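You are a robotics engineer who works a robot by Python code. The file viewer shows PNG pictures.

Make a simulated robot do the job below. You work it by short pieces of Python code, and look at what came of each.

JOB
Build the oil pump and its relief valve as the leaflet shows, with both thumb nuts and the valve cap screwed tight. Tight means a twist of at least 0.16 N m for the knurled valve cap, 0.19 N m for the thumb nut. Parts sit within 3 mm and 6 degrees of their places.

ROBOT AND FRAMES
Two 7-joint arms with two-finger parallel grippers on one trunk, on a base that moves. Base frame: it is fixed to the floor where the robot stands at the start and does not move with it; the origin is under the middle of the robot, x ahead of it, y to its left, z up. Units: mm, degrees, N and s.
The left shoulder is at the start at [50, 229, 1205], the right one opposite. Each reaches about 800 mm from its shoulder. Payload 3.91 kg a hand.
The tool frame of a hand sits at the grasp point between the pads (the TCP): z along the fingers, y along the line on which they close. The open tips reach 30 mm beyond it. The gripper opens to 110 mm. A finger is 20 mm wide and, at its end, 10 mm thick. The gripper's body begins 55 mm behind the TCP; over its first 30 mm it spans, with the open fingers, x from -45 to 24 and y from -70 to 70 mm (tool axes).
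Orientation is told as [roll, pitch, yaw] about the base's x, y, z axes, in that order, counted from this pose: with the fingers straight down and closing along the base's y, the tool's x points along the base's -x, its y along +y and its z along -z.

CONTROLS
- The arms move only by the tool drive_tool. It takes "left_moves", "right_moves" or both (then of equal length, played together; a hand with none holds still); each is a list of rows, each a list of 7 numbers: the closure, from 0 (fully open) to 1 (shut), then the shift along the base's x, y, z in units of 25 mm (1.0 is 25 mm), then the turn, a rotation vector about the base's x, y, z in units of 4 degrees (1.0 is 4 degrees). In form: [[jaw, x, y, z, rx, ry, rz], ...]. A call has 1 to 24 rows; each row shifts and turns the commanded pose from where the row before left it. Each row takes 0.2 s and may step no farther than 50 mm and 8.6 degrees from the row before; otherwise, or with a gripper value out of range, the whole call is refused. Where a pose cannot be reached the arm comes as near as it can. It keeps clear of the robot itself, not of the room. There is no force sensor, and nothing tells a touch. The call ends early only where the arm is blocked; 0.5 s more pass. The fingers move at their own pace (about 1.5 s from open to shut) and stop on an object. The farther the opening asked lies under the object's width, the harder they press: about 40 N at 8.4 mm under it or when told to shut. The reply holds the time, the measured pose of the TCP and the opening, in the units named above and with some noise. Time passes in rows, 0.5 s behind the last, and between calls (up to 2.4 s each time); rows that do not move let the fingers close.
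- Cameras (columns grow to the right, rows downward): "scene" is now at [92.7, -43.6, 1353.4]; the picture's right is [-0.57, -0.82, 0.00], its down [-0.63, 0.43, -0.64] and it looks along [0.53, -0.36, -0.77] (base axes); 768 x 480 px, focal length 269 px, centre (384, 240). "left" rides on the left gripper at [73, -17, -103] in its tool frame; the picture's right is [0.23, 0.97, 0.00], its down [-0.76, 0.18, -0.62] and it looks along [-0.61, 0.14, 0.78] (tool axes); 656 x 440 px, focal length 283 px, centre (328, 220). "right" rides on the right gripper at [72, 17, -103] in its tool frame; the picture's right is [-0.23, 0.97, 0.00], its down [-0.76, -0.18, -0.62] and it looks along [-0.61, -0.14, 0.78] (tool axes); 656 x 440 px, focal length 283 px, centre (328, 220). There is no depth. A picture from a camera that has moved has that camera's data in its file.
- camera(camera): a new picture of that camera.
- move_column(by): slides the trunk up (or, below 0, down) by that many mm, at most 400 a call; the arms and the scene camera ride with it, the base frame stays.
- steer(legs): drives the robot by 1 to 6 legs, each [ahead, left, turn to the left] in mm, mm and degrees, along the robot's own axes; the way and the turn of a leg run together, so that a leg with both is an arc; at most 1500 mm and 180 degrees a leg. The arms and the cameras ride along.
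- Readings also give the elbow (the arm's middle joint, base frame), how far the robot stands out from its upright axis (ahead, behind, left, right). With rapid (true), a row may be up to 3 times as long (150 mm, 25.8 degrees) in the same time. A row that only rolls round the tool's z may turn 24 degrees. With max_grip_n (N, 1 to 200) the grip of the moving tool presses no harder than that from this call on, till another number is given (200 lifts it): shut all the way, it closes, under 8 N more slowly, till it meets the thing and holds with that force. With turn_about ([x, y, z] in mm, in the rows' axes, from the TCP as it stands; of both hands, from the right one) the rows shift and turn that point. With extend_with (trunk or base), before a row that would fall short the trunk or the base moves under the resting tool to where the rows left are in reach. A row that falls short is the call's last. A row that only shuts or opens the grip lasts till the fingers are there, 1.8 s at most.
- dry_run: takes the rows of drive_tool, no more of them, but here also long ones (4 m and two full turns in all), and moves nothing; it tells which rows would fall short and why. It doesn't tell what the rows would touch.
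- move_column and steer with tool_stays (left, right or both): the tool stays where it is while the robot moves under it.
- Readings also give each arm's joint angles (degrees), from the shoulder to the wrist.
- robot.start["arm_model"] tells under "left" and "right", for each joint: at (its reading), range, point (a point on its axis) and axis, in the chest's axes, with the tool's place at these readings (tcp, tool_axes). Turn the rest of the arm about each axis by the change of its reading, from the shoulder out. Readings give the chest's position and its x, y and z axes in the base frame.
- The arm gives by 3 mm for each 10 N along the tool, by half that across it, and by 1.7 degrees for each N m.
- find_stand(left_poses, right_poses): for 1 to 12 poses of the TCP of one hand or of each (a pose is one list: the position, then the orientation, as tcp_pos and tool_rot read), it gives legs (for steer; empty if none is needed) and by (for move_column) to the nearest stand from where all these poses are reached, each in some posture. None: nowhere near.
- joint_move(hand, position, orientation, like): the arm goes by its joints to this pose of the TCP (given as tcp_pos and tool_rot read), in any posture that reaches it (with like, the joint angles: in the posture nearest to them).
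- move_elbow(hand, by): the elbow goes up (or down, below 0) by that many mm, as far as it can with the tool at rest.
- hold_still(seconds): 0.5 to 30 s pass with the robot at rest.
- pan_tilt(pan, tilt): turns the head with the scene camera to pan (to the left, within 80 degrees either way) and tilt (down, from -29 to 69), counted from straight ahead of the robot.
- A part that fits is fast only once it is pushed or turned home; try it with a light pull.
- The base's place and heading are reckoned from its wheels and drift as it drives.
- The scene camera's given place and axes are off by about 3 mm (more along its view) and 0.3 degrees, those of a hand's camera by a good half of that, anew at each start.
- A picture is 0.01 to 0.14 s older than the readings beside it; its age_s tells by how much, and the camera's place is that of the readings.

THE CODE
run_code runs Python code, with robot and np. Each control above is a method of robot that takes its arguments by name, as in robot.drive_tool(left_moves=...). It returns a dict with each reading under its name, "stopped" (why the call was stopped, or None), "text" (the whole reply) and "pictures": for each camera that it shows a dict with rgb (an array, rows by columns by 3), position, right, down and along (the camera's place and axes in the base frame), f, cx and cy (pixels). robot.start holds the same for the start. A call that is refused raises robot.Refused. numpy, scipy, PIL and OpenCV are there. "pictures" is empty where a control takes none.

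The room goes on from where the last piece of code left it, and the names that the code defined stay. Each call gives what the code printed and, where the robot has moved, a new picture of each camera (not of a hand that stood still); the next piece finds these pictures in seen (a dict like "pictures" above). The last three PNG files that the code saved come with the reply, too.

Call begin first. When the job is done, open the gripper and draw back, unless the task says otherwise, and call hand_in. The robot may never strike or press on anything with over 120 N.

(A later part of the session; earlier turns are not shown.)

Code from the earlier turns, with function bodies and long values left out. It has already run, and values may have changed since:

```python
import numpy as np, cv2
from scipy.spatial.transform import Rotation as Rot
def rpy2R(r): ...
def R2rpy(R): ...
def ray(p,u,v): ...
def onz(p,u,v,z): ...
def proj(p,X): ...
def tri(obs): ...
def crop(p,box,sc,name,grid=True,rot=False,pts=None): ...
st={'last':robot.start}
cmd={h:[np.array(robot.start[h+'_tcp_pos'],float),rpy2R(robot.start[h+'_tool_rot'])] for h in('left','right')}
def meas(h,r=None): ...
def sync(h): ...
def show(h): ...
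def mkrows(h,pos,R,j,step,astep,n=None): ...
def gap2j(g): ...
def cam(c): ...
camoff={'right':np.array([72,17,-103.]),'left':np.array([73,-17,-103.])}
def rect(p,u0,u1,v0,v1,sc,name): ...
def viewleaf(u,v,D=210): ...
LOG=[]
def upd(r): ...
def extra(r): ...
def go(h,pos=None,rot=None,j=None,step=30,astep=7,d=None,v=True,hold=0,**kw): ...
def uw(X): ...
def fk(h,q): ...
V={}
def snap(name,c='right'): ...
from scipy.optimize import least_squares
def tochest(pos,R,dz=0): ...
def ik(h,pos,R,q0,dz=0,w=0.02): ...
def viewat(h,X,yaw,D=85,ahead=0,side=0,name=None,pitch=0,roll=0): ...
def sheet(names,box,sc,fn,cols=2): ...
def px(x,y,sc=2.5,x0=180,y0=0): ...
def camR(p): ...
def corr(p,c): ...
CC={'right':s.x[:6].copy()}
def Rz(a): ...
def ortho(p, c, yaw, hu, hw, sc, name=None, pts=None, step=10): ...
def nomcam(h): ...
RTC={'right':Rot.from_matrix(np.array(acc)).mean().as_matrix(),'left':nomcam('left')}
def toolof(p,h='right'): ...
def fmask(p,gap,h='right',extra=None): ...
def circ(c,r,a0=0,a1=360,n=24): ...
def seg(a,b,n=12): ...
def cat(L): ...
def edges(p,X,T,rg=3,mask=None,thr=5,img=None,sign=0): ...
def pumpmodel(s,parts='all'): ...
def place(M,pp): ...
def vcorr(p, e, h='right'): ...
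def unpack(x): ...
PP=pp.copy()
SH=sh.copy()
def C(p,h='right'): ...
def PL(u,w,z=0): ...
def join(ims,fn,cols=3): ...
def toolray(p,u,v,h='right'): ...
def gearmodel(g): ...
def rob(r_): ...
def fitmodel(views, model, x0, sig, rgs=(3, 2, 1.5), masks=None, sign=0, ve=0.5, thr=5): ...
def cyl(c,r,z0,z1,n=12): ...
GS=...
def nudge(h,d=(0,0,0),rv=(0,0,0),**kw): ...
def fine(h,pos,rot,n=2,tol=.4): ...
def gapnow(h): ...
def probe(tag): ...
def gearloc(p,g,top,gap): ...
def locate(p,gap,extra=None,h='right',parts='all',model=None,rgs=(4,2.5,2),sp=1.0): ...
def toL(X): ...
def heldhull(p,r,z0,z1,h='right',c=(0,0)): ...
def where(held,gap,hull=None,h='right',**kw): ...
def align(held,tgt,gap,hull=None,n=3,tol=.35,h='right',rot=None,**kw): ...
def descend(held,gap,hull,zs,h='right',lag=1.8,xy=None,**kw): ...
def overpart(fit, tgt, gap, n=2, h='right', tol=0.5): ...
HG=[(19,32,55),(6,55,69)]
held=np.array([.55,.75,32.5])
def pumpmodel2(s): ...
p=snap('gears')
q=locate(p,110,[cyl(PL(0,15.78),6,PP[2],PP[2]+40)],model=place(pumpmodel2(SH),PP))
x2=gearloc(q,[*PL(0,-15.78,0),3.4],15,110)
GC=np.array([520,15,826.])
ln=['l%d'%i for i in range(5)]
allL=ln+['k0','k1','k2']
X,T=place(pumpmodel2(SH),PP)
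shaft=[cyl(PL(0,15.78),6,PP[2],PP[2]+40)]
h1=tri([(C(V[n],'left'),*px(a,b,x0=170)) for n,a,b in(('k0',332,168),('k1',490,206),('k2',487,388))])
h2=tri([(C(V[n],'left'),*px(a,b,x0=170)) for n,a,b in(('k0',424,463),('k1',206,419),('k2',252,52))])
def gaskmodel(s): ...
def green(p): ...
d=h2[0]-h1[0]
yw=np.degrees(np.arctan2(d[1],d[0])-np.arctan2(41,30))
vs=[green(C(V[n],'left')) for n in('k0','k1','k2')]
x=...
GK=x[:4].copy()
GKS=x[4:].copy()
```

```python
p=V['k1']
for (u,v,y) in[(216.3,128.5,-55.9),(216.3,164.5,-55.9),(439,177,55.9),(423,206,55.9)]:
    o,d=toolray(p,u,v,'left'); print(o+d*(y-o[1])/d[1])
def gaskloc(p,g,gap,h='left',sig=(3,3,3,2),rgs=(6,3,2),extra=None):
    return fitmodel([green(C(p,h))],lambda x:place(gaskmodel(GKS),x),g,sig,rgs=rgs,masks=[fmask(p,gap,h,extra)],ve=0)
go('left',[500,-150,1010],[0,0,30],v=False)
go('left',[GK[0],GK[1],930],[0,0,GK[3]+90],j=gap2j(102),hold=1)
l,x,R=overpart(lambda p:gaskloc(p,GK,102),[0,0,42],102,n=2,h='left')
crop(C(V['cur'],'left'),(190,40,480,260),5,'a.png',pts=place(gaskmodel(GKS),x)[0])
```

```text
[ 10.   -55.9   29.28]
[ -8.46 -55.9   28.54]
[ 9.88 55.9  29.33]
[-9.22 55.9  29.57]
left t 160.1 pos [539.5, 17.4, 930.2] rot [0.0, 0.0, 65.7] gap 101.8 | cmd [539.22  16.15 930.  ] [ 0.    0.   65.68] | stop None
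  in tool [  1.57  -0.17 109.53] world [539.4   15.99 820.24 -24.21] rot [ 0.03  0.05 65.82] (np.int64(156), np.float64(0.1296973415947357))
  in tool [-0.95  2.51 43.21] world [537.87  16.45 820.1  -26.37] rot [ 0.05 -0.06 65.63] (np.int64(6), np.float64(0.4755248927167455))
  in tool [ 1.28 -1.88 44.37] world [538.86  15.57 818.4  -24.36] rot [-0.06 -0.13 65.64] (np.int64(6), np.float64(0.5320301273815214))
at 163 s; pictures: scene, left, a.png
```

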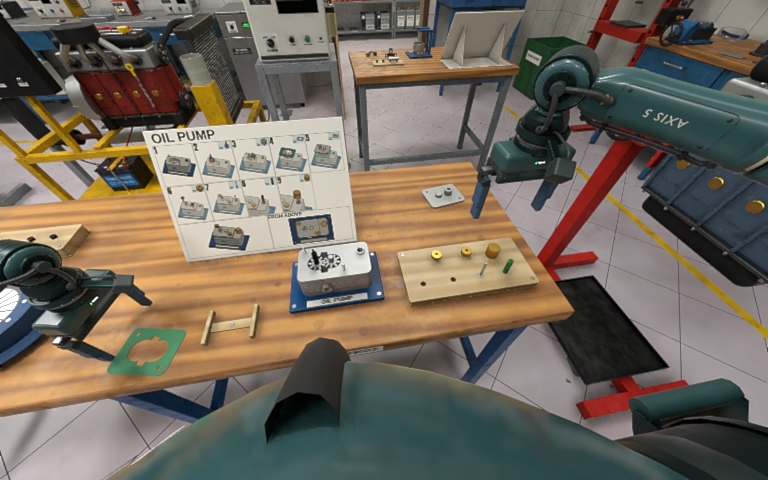

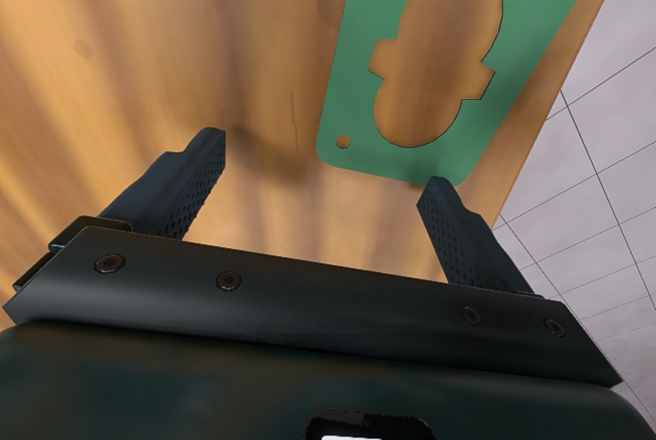

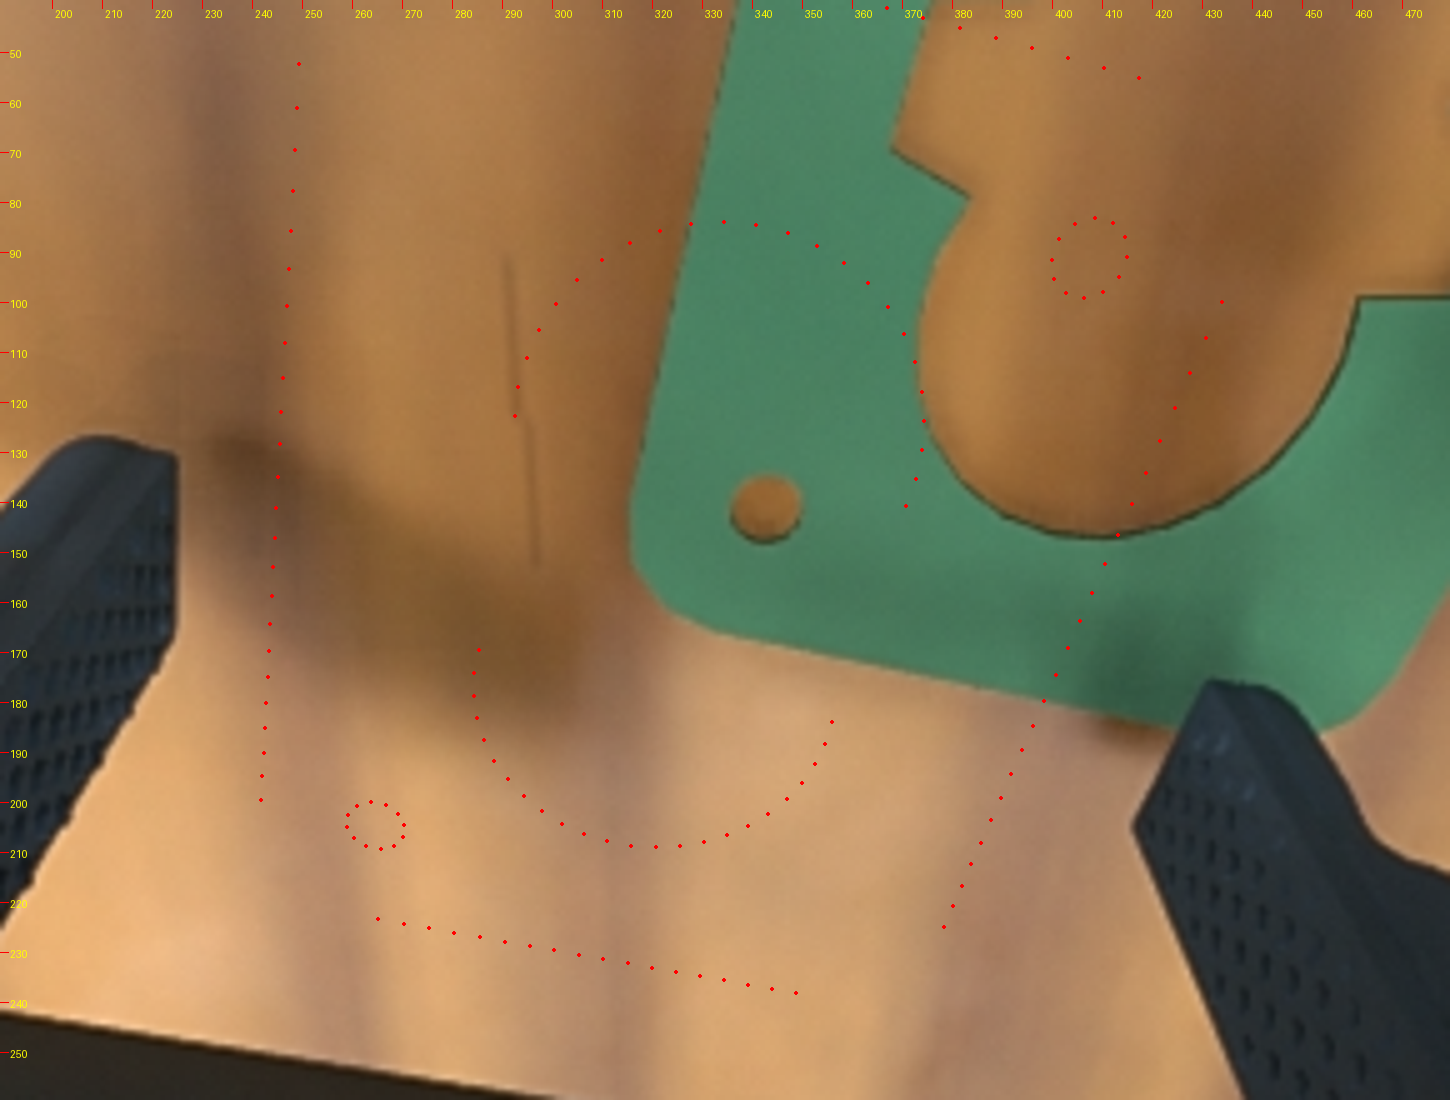

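```python
p=C(V['cur'],'left'); hh=onz(p,342.5,141,820.5); print(hh, 'was',GK[:3]+Rz(GK[3])@[30,41,0])
print(LOG[-3]); 
go('left',d=[0,0,60],step=15)
g2=np.r_[hh-Rz(GK[3])@[30,41,0],GK[3]]
go('left',[g2[0],g2[1],925],hold=1)
p=snap('k3','left'); x=gaskloc(p,g2,102,sig=(10,10,1,10),rgs=(12,8,4,2)); print(x,st['fit'][:2])
upd(robot.hold_still(seconds=3)); p=snap('k4','left'); x=gaskloc(p,x,102); print(x,st['fit'][:2])
crop(C(p,'left'),(190,0,480,240),4,'a.png',pts=place(gaskmodel(GKS),x)[0])
```

```text
[528.79   8.14 820.5 ] was [583.44  41.15 820.81]
time: 160.1
left_tcp_pos: [539.5, 17.4, 930.2]
left_tool_rot: [0.0, 0.0, 65.7]
left_finger_gap: 101.8
left_joint angles: [86.1, 75.7, -102.2, 94.1, -92.2, 74.2, -83.6]
left_elbow: [283.6, 148.0, 1206.0]
right_tcp_pos: [399.5, -720.5, 1047.3]
right_tool_rot: [0.1, -0.4, -11.8]
right_finger_gap: 110.2
right_joint angles: [88.4, 62.7, -83.5, 107.2, -89.5, 94.7, -135.6]
right_elbow: [136.6, -865.3, 1209.7]
left joints allow a turn about the tool's z of: [80.0, -250.0]
trunk travel left (down, up): [-427.0, 76.0]
robot x, y, heading: [35.6, -335.1, -11.6]
stands out: [491.0, 295.0, 582.0, 560.0]
chest position: [31.4, -336.3, 1213.9]
chest axes: [[0.9787, -0.2053, 0.0], [0.2053, 0.9787, 0.0002], [0.0, -0.0002, 1.0]]
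head pan, tilt: [-10.0, 47.9]
left t 164.2 pos [537.5, 17.2, 922.6] rot [0.0, 0.0, 65.6] gap 101.8 | cmd [536.78  16.51 921.26] [ 0.    0.   65.68] | stop None
left t 165.4 pos [486.5, -18.9, 926.7] rot [0.0, -0.1, 65.6] gap 101.8 | cmd [484.57 -16.87 925.  ] [ 0.    0.   65.68] | stop None
[484.58 -16.88 819.75 -24.33] (np.int64(156), np.float64(0.154610243664796))
[484.81 -16.79 819.68 -24.31] (np.int64(156), np.float64(0.14724223660591754))
at 168 s; pictures: scene, left, a.png
```

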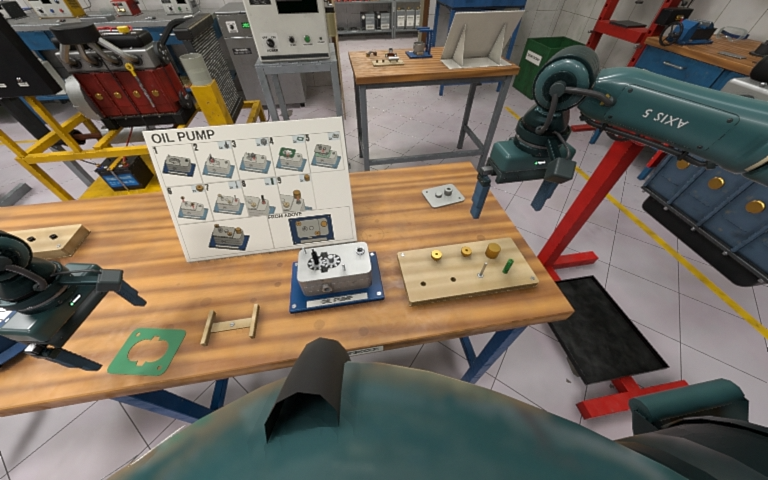

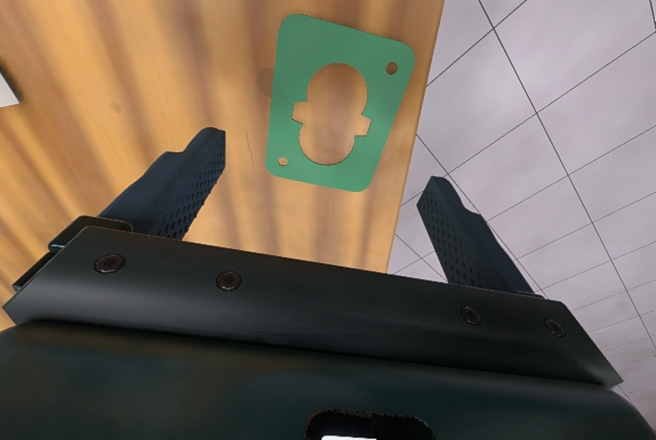

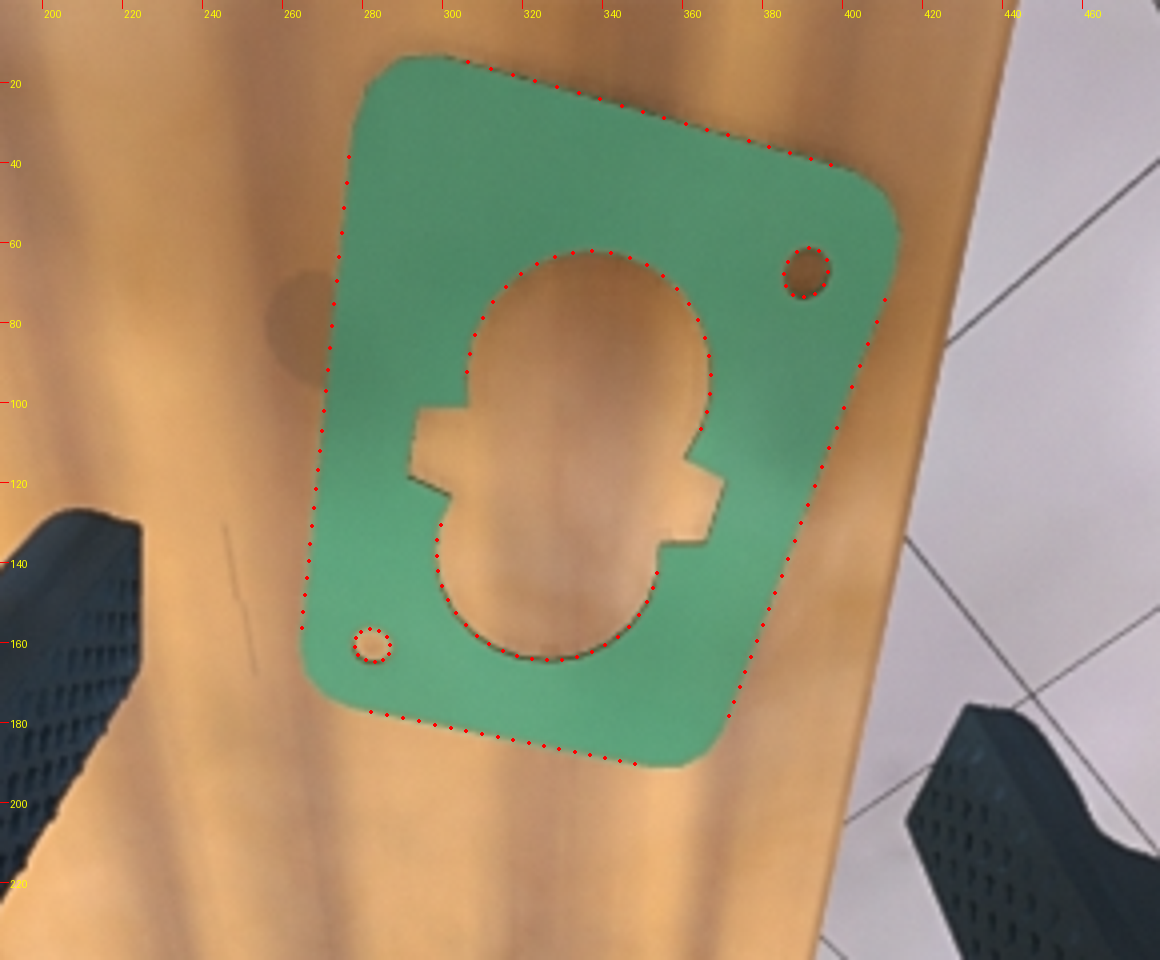

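```python
GK=x.copy()
def gfit(gap):
    def f(p):
        x=gaskloc(p,GK,gap)
        if st['fit'][0]<60: raise RuntimeError('gasket not where expected')
        return x
    return f
go('left',j=gap2j(99),hold=1)
l,x,R=overpart(gfit(99),[0,0,60],99,n=1,h='left')
l,x,R=overpart(gfit(99),[0,0,36],99,n=2,h='left')
crop(C(V['cur'],'left'),(190,40,480,260),5,'a.png',pts=place(gaskmodel(GKS),x)[0])
```

```text
left t 169.0 pos [486.4, -19.0, 927.0] rot [0.0, 0.0, 65.6] gap 98.8 | cmd [484.57 -16.87 925.  ] [ 0.    0.   65.68] | stop None
  in tool [  0.65   1.49 106.3 ] world [484.81 -16.79 819.67 -24.31] rot [-0.01 -0.04 65.62] (np.int64(156), np.float64(0.15624712516799125))
  in tool [ 0.57 -1.06 58.39] world [484.78 -17.84 820.14 -24.34] rot [ 0.07 -0.07 65.59] (np.int64(156), np.float64(0.17731796951734063))
  in tool [ 0.57 -1.06 58.39] world [484.78 -17.84 820.14 -24.34] rot [ 0.07 -0.07 65.59] (np.int64(156), np.float64(0.1835050759381092))
  in tool [-0.08 -0.72 35.94] world [484.54 -17.11 820.25 -24.33] rot [ 0.05 -0.05 65.63] (np.int64(156), np.float64(0.19386479924701747))
  in tool [-0.44  0.49 37.26] world [484.76 -17.57 820.25 -24.28] rot [ 0.05 -0.14 65.64] (np.int64(156), np.float64(0.24380766074110805))
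at 173 s; pictures: scene, left, a.png
```

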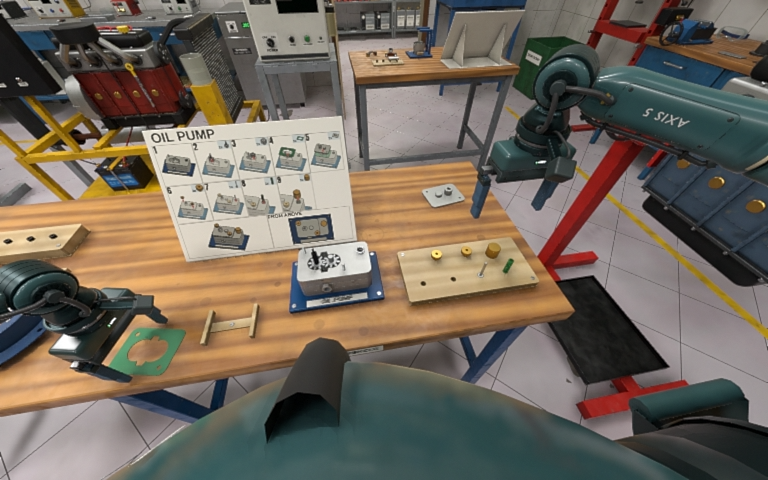

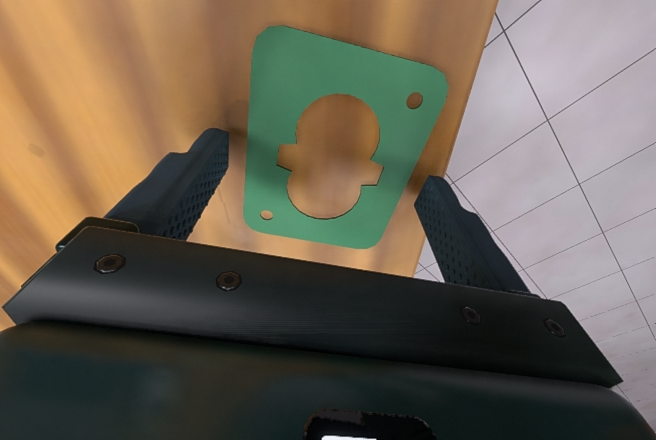

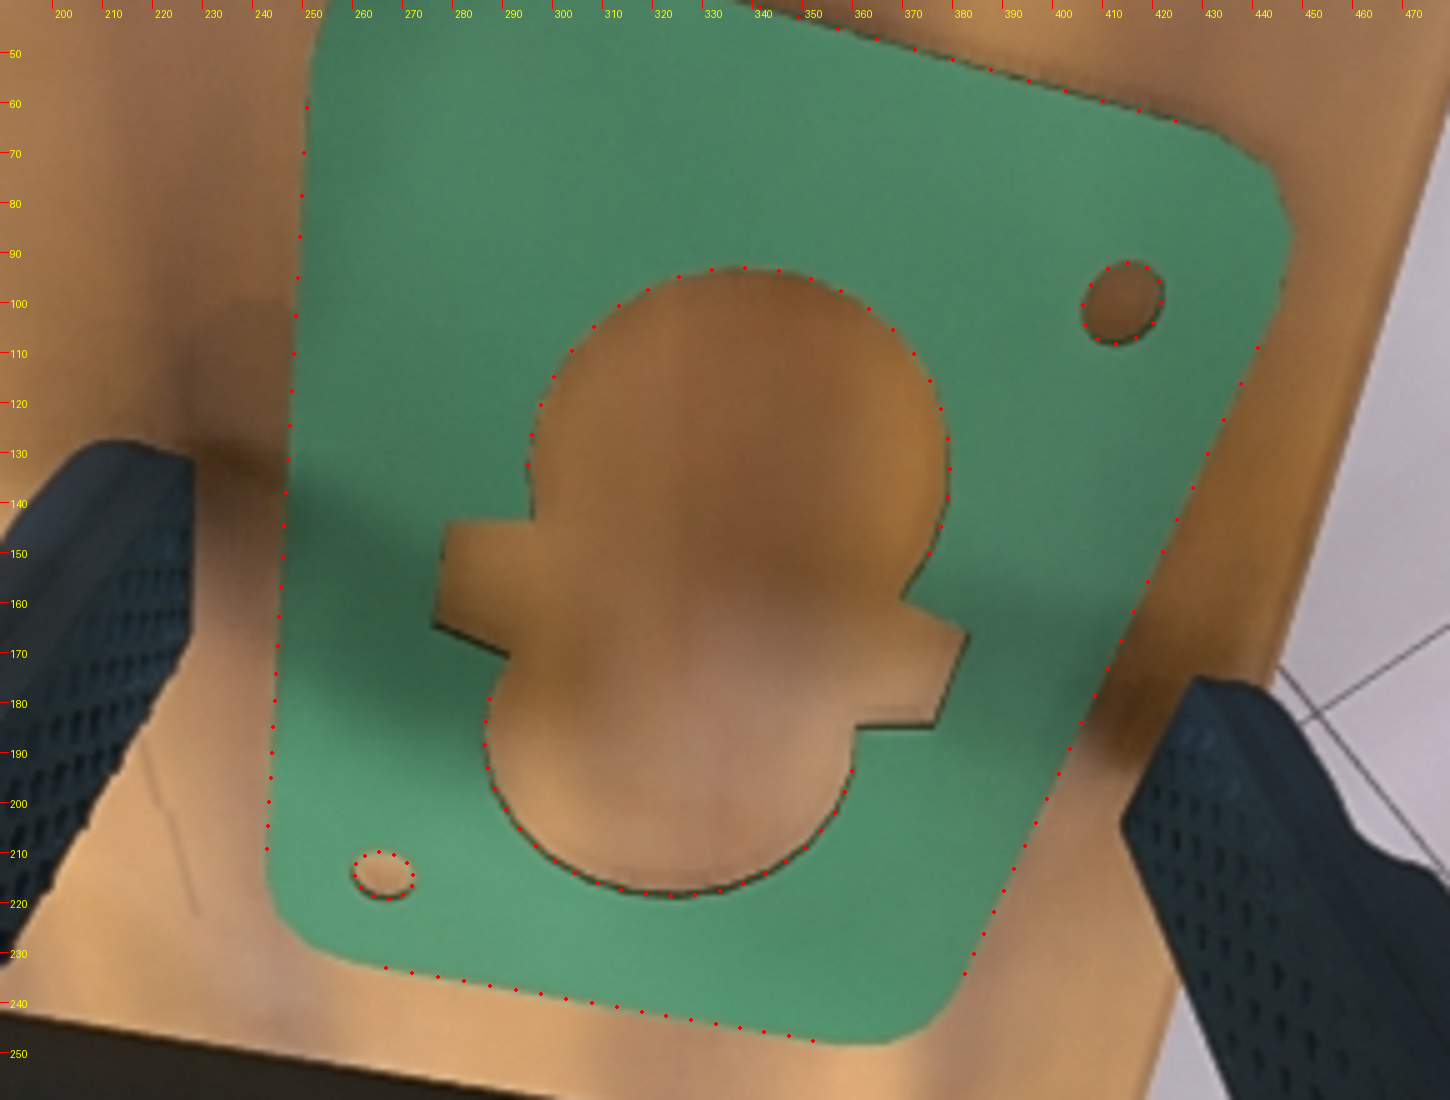

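```python
def gk(gap):
    p=snap('cur','left'); t,R=toolof(p,'left'); x=gfit(gap)(p); l=R.T@(x[:3]-t); print('  gasket in tool',l,'yaw',round(x[3],2),'cmd z',round(cmd['left'][0][2],1),'cmdz-l',round(cmd['left'][0][2]-l[2],2),R2rpy(R),gapnow('left')); return l
go('left',j=gap2j(94),hold=1,v=False); l=gk(94)
for dz in(-4,-2,-1.5,-1.5,-1.5):
    nudge('left',[0,0,dz],hold=1); l=gk(94)
```

```text
gasket in tool [-0.3   0.37 36.67] yaw -24.28 cmd z 856.4 cmdz-l 819.69 [ 0.06 -0.15 65.64] 93.8
  gasket in tool [-0.33  0.38 33.56] yaw -24.3 cmd z 852.4 cmdz-l 818.8 [-0.    0.07 65.65] 93.8
  gasket in tool [-0.34  0.5  31.08] yaw -24.42 cmd z 850.4 cmdz-l 819.28 [ 0.   -0.05 65.52] 93.8
  gasket in tool [ 0.74  0.42 29.6 ] yaw -24.32 cmd z 848.9 cmdz-l 819.26 [-0.02 -0.01 65.63] 93.8
  gasket in tool [ 0.61  0.42 29.13] yaw -24.32 cmd z 847.4 cmdz-l 818.23 [-0.03 -0.01 65.62] 93.8
  gasket in tool [ 0.61  0.42 29.14] yaw -24.32 cmd z 845.9 cmdz-l 816.72 [-0.03 -0.01 65.62] 93.8
at 176 s; pictures: scene, left
```

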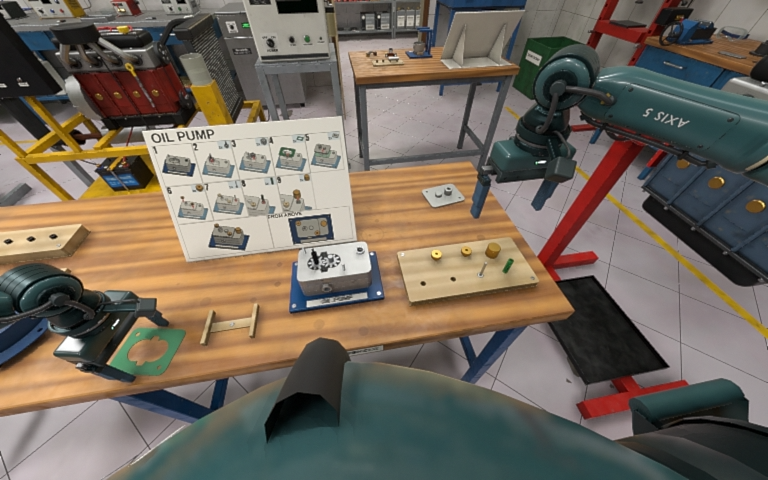

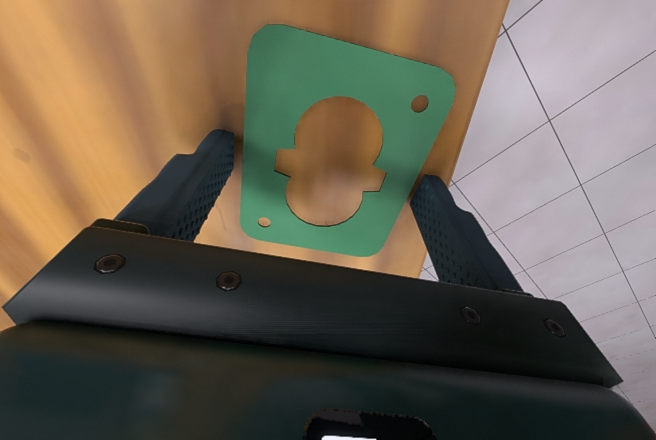

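```python
nudge('left',[0,0,1.5],hold=1); gk(94)
go('left',j=1,max_grip_n=12,hold=4); gk(88)
nudge('left',[0,0,6],step=1.5,hold=1); 
p=snap('cur','left'); t,R=toolof(p,'left'); x=gaskloc(p,[*(t+R@[.5,.4,29.1]),GK[3]],88); print(R.T@(x[:3]-t),x,st['fit'][:2],gapnow('left'))
crop(C(V['cur'],'left'),(190,40,480,260),5,'a.png',pts=place(gaskmodel(GKS),x)[0])
```

```text
gasket in tool [ 0.61  0.42 29.13] yaw -24.31 cmd z 847.4 cmdz-l 818.23 [-0.03  0.01 65.62] 93.8
left t 178.3 pos [483.8, -18.1, 850.2] rot [0.0, 0.0, 65.6] gap 87.7 | cmd [484.37 -17.96 847.36] [ 0.    0.   65.68] | stop None
  gasket in tool [ 0.51 -0.2  29.12] yaw -24.37 cmd z 847.4 cmdz-l 818.24 [-0.03  0.02 65.63] 87.7
[ 0.52 -0.18 29.07] [484.29 -18.87 826.74 -24.37] (np.int64(136), np.float64(0.4475676047859923)) 87.7
at 180 s; pictures: scene, left, a.png
```

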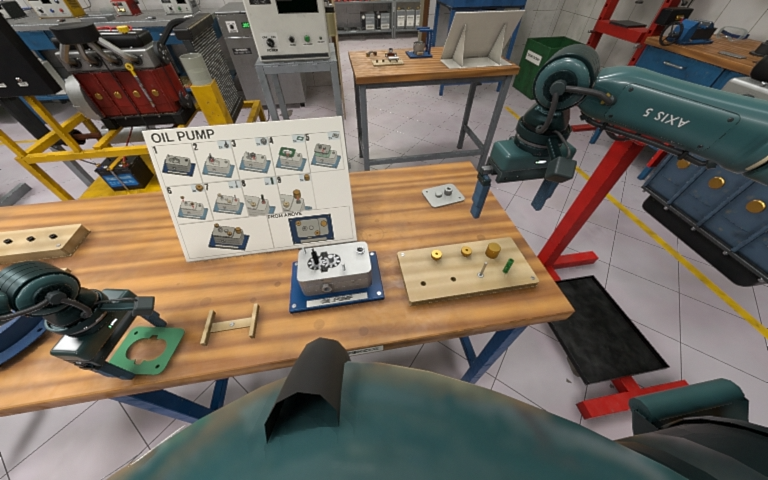

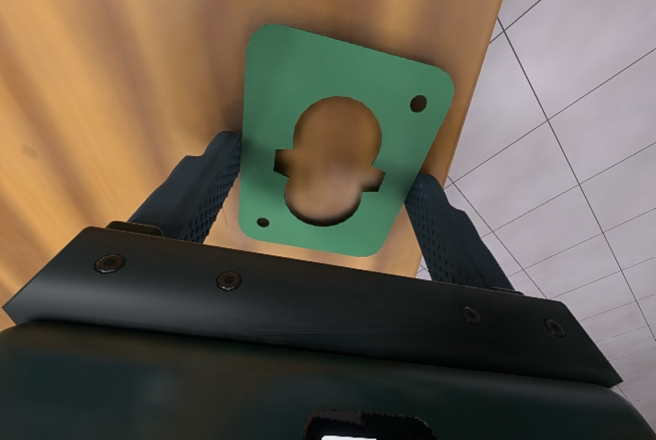

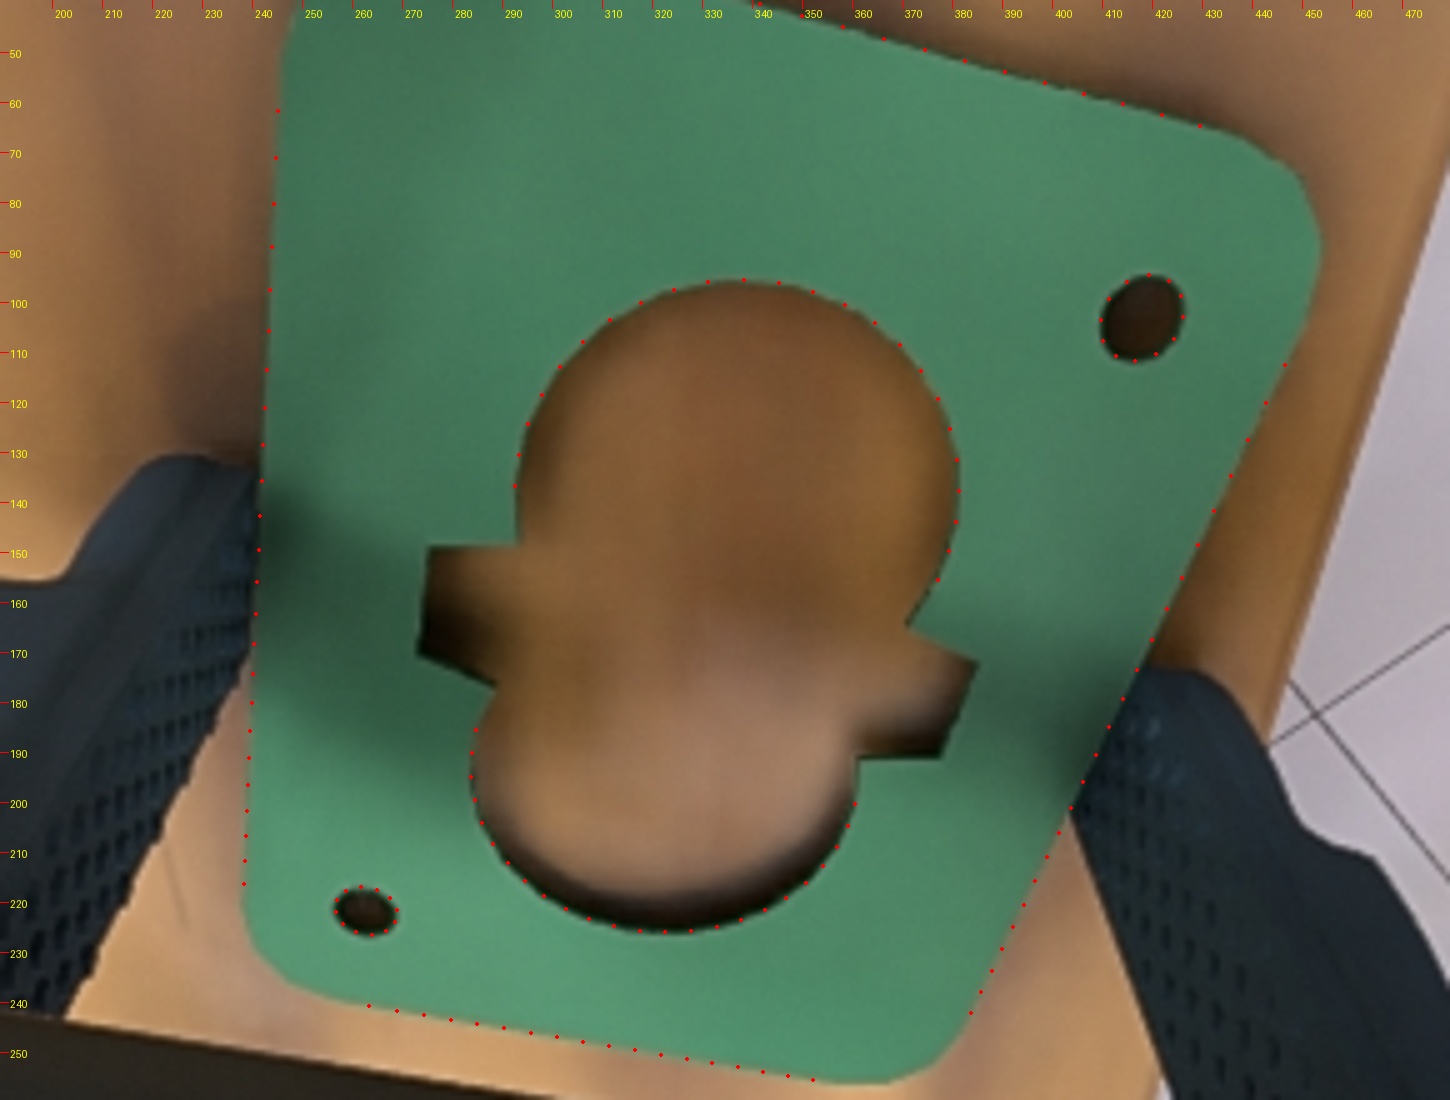

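```python
heldk=R.T@(x[:3]-t)
go('left',d=[0,0,30],step=4,v=False)
go('left',[cmd['left'][0][0],cmd['left'][0][1],975],step=12,v=False)
go('left',PL(0,0,55+29),[0,0,PP[3]+90],step=14,astep=2,hold=2)
def gmask(p):
    a=p['rgb'].astype(int); return cv2.dilate(((a[...,1]-a[...,0]>18)&(a[...,1]-a[...,2]>8)).astype(np.uint8),np.ones((7,7),np.uint8))
def locate(p,gap,extra=None,h='right',parts='all',model=None,rgs=(4,2.5,2),sp=1.0,addmask=None):
    X,T=place(pumpmodel(SH,parts),PP) if model is None else model
    m=fmask(p,gap,h,extra); e=np.zeros(6)
    if addmask is not None: m=m|addmask(p)
    for rg in rgs:
        mm,nn,ok=edges(C(vcorr(p,e,h),h),X,T,rg,m)
        s=least_squares(lambda e:np.r_[rob(((proj(C(vcorr(p,e,h),h),X)-mm)*nn).sum(1)[ok]/.5),e/[sp,sp,sp,.1,.1,.1]],e); e=s.x
    q=vcorr(p,e,h); st['loc']=(int(ok.sum()),round(float(np.sqrt(2*s.cost/len(s.fun))),2),e); st['locpts']=X[ok]
    return q
PM2=place(pumpmodel2(SH),PP)
def gwhere():
    p=snap('cur','left'); q=locate(p,88,shaft,h='left',model=PM2,addmask=gmask); t,R=toolof(q,'left'); st['q']=q
    x=gaskloc(q,[*(t+R@heldk),R2rpy(R)[2]-90],88,sig=(1,1,.5,1),rgs=(3,2),extra=shaft); st['gx']=x
    print('  gasket',toL(x[:3]),'yaw',round(x[3]-PP[3],2),'in tool',R.T@(x[:3]-t),'rot',R2rpy(R),st['loc'],st['fit'][:2]); return toL(x[:3]),x[3]-PP[3]
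gwhere()
crop(C(st['q'],'left'),(190,0,480,270),4.5,'a.png',pts=np.r_[st['locpts'],place(gaskmodel(GKS),st['gx'])[0]])
```

```text
left t 189.9 pos [514.6, -386.4, 975.4] rot [-0.3, 0.0, 78.0] gap 87.7 | cmd [ 514.68 -384.24  972.54] [ 0.    0.   78.01] | stop None
  gasket [ 1.37 -2.53 56.89] yaw 0.11 in tool [ 0.45 -0.24 29.17] rot [-0.29 -0.15 78.09] (47, 0.73, array([-0.32, -1.53, -0.36, -0.03,  0.  ,  0.04])) (np.int64(136), np.float64(0.3974601732984335))
at 190 s; pictures: scene, left, a.png
```

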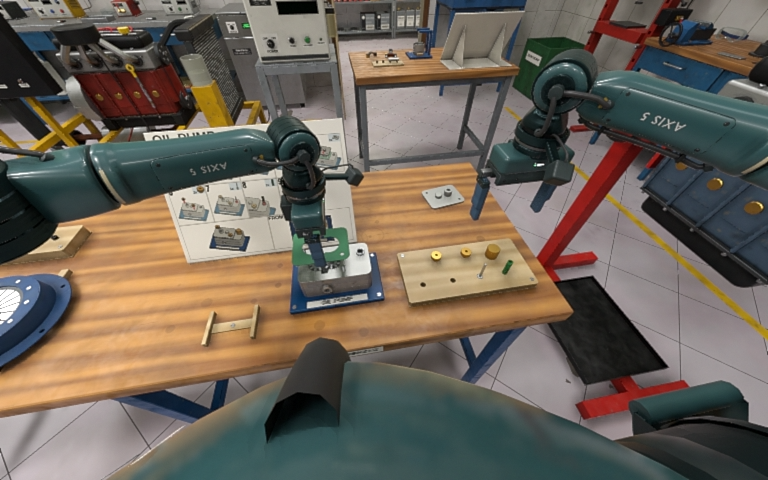

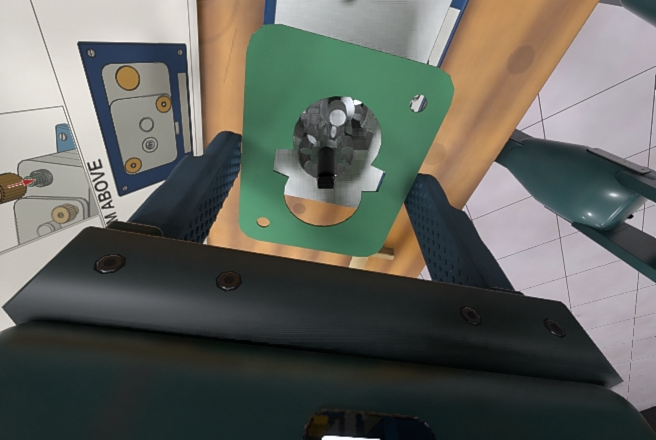

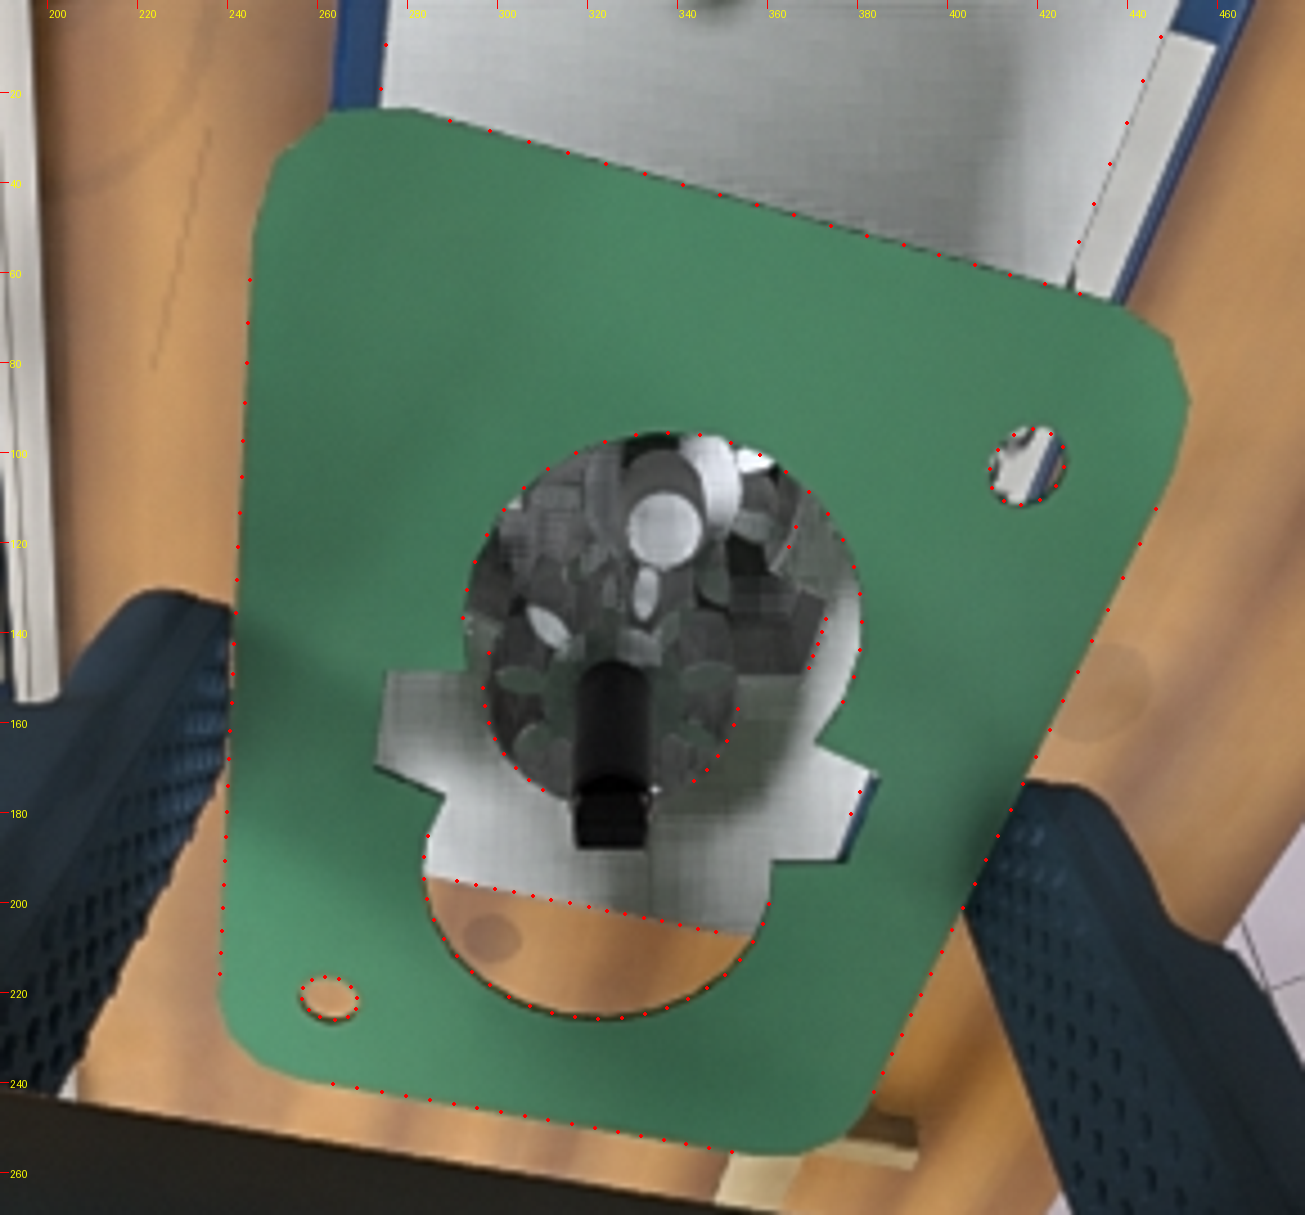

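```python
def place6(M,x): R=Rz(x[3])@Rot.from_rotvec(np.radians([x[4],x[5],0])).as_matrix(); return M[0]@R.T+x[:3],M[1]@R.T
q=st['q']; x6=fitmodel([green(C(q,'left'))],lambda x:place6(gaskmodel(GKS),x),[*st['gx'],0,0],[2,2,2,1,3,3],masks=[fmask(q,88,'left',shaft)],ve=0); print(toL(x6[:3]),x6[3:],st['fit'][:2])
def gmove(tgt,L,yw,step=5):
    d=Rz(PP[3])@(np.array(tgt)-L)
    if np.linalg.norm(d)<1.5: nudge('left',d+[0,0,2.5],[0,0,-yw]); nudge('left',[0,0,-2.5],hold=1)
    else: nudge('left',d,[0,0,-yw],step=step,hold=1)
L,yw=gwhere(); nudge('left',[0,0,0],[.25,.15,0]); gmove([0,0,44],L,yw); L,yw=gwhere(); gmove([0,0,26],L,yw); L,yw=gwhere()
def gshow(fn='a.png'):
    q=C(st['q'],'left'); studs=np.r_[circ(PL(30,41,21.2),1.9,n=12)[0],circ(PL(-30,-41,21.2),1.9,n=12)[0]]
    crop(q,(190,0,480,270),3.5,fn,pts=np.r_[st['locpts'],studs])
    join([ortho(q,PL(s*30,s*41,21.2),-12,10,10,30,pts=circ(PL(s*30,s*41,21.2),3,n=16)[0],step=5) for s in(1,-1)],'b.png',2)
gshow()
```

```text
[ 1.29 -2.52 56.8 ] [-11.96   0.19  -0.46] (np.int64(136), np.float64(0.2902315920129109))
  gasket [ 1.39 -2.54 56.89] yaw 0.12 in tool [ 0.45 -0.25 29.16] rot [-0.29 -0.15 78.09] (46, 0.7, array([-0.31, -1.54, -0.38, -0.03, -0.  ,  0.03])) (np.int64(136), np.float64(0.3803503399378171))
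  gasket [-1.49  1.33 42.67] yaw 0.15 in tool [ 0.47 -0.19 29.14] rot [ 0.24 -0.14 78.17] (42, 0.85, array([ 0.37, -0.94, -1.21, -0.  , -0.02,  0.12])) (np.int64(136), np.float64(0.3470769678361127))
  gasket [ 0.43  0.16 27.49] yaw 0.08 in tool [ 0.48 -0.17 28.99] rot [ 0.29 -0.22 78.09] (27, 0.82, array([ 0.08,  0.51, -0.49,  0.06, -0.01,  0.03])) (np.int64(136), np.float64(0.4056321130607755))
at 192 s; pictures: scene, left, a.png, b.png
```

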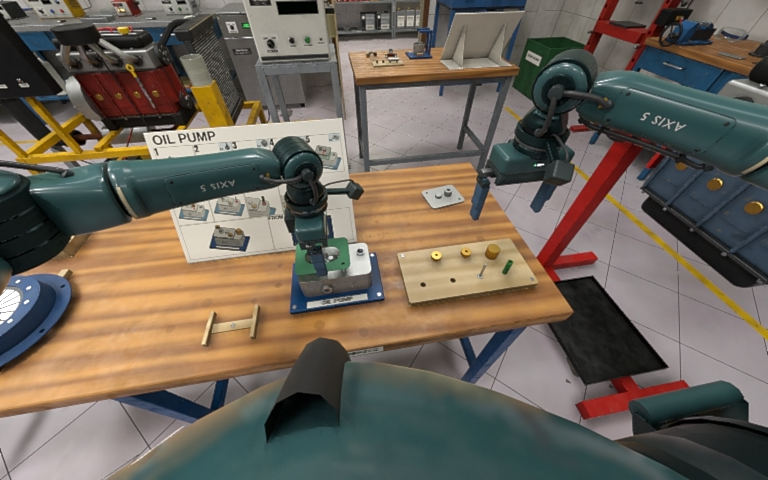

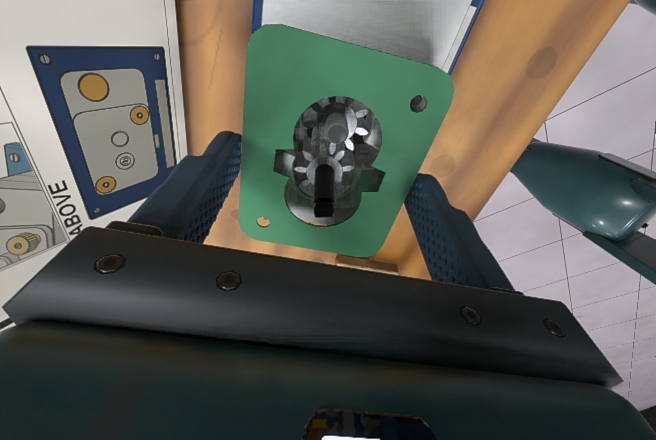

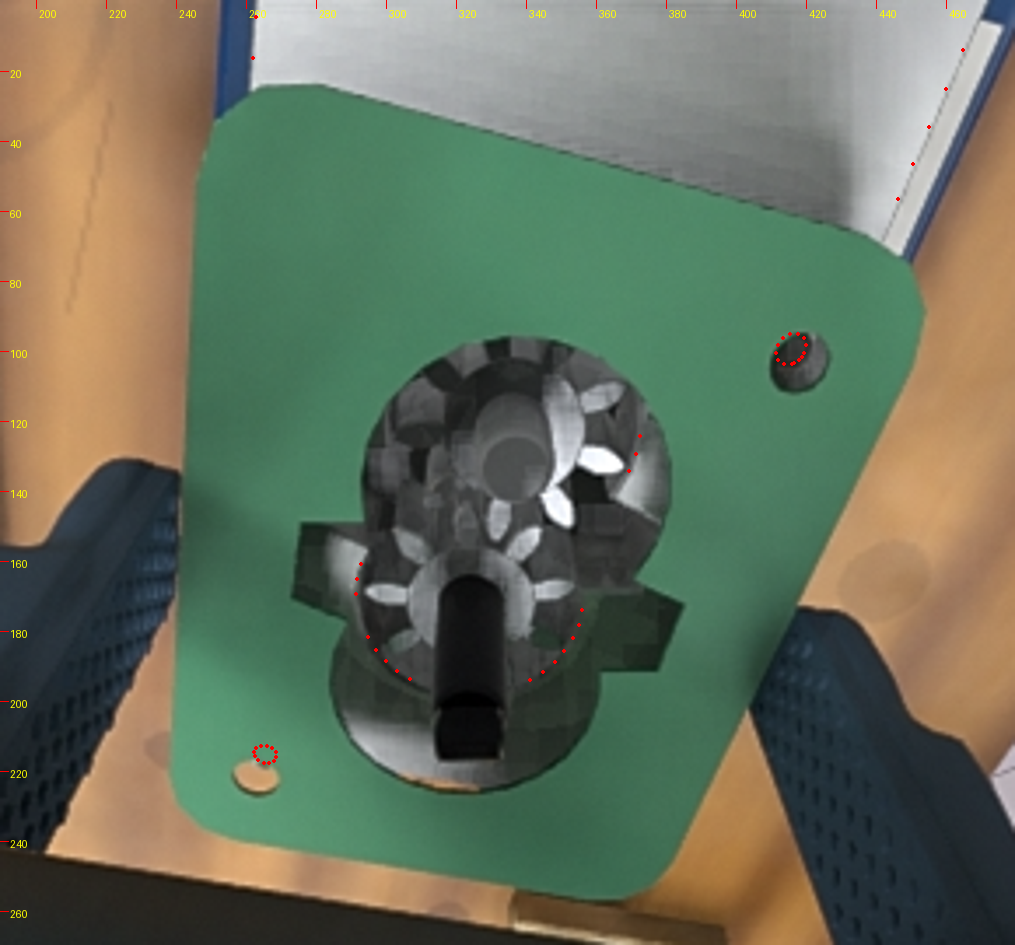

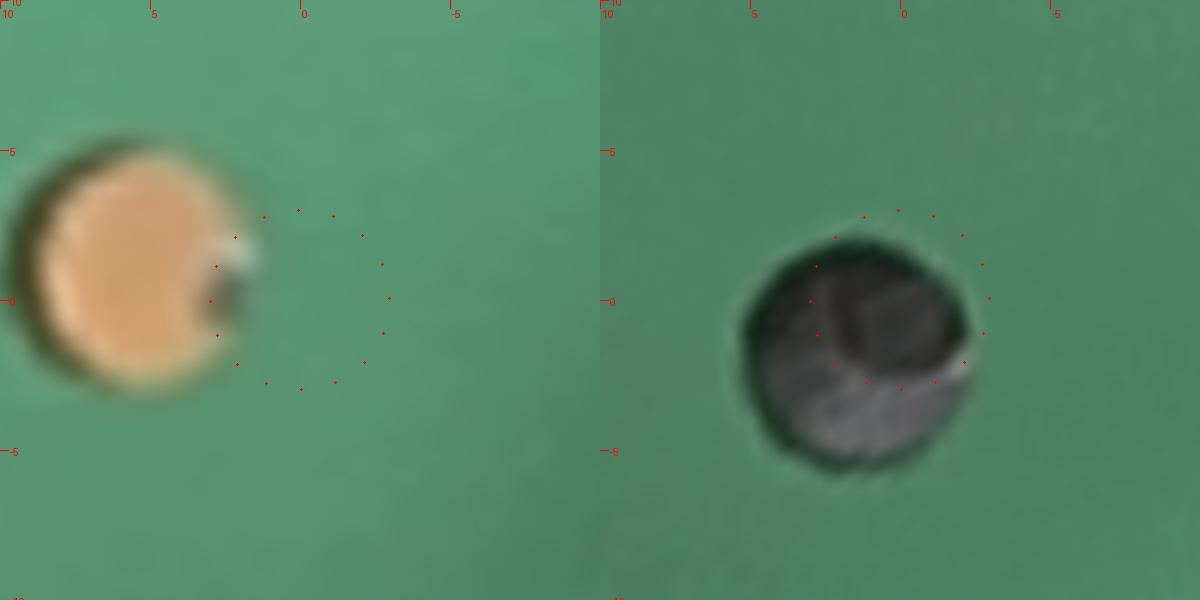

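```python
PM3=cat([PM2,place(gearmodel(GS),[*PL(-.35,15.65,0.1),PP[3]+4.69]),place(gearmodel(GS),[*PL(-.1,-15.57,0.1),PP[3]+15.0]),circ(PL(-.1,-15.57,14.5),5,n=16),circ(PL(-30,-41,21.2),1.9,n=12)])
shaft2=shaft
def gmask(p,k=5):
    a=p['rgb'].astype(int); return cv2.dilate(((a[...,1]-a[...,0]>25)&(a[...,1]-a[...,2]>14)).astype(np.uint8),np.ones((k,k),np.uint8))
def gwhere():
    p=snap('cur','left'); q=locate(p,88,shaft,h='left',model=PM3,addmask=gmask,rgs=(3,2,1.5)); t,R=toolof(q,'left'); st['q']=q
    x=fitmodel([green(C(q,'left'))],lambda x:place6(gaskmodel(GKS),x),[*(t+R@heldk),R2rpy(R)[2]-90,0,0],[2,2,2,1,3,3],masks=[fmask(q,88,'left',shaft)],ve=0); st['gx']=x
    print('  gasket',toL(x[:3]),'yaw',round(x[3]-PP[3],2),'tilt',x[4:],'in tool',R.T@(x[:3]-t),'cmd',toL(cmd['left'][0]),st['loc'][:2],st['fit'][0]); return toL(x[:3]),x[3]-PP[3]
L,yw=gwhere()
gmove([0,0,24],L,0); L,yw=gwhere(); gshow()
```

```text
gasket [ 0.34 -0.16 26.73] yaw 0.05 tilt [0.24 0.07] in tool [ 0.45 -0.15 29.15] cmd [ 0.1   1.21 54.44] (186, 0.75) 136
  gasket [ 0.23 -0.14 24.11] yaw 0.08 tilt [0.24 0.01] in tool [ 0.44 -0.15 29.18] cmd [-0.24  1.37 51.7 ] (187, 0.77) 132
at 193 s; pictures: scene, a.png, b.png
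```

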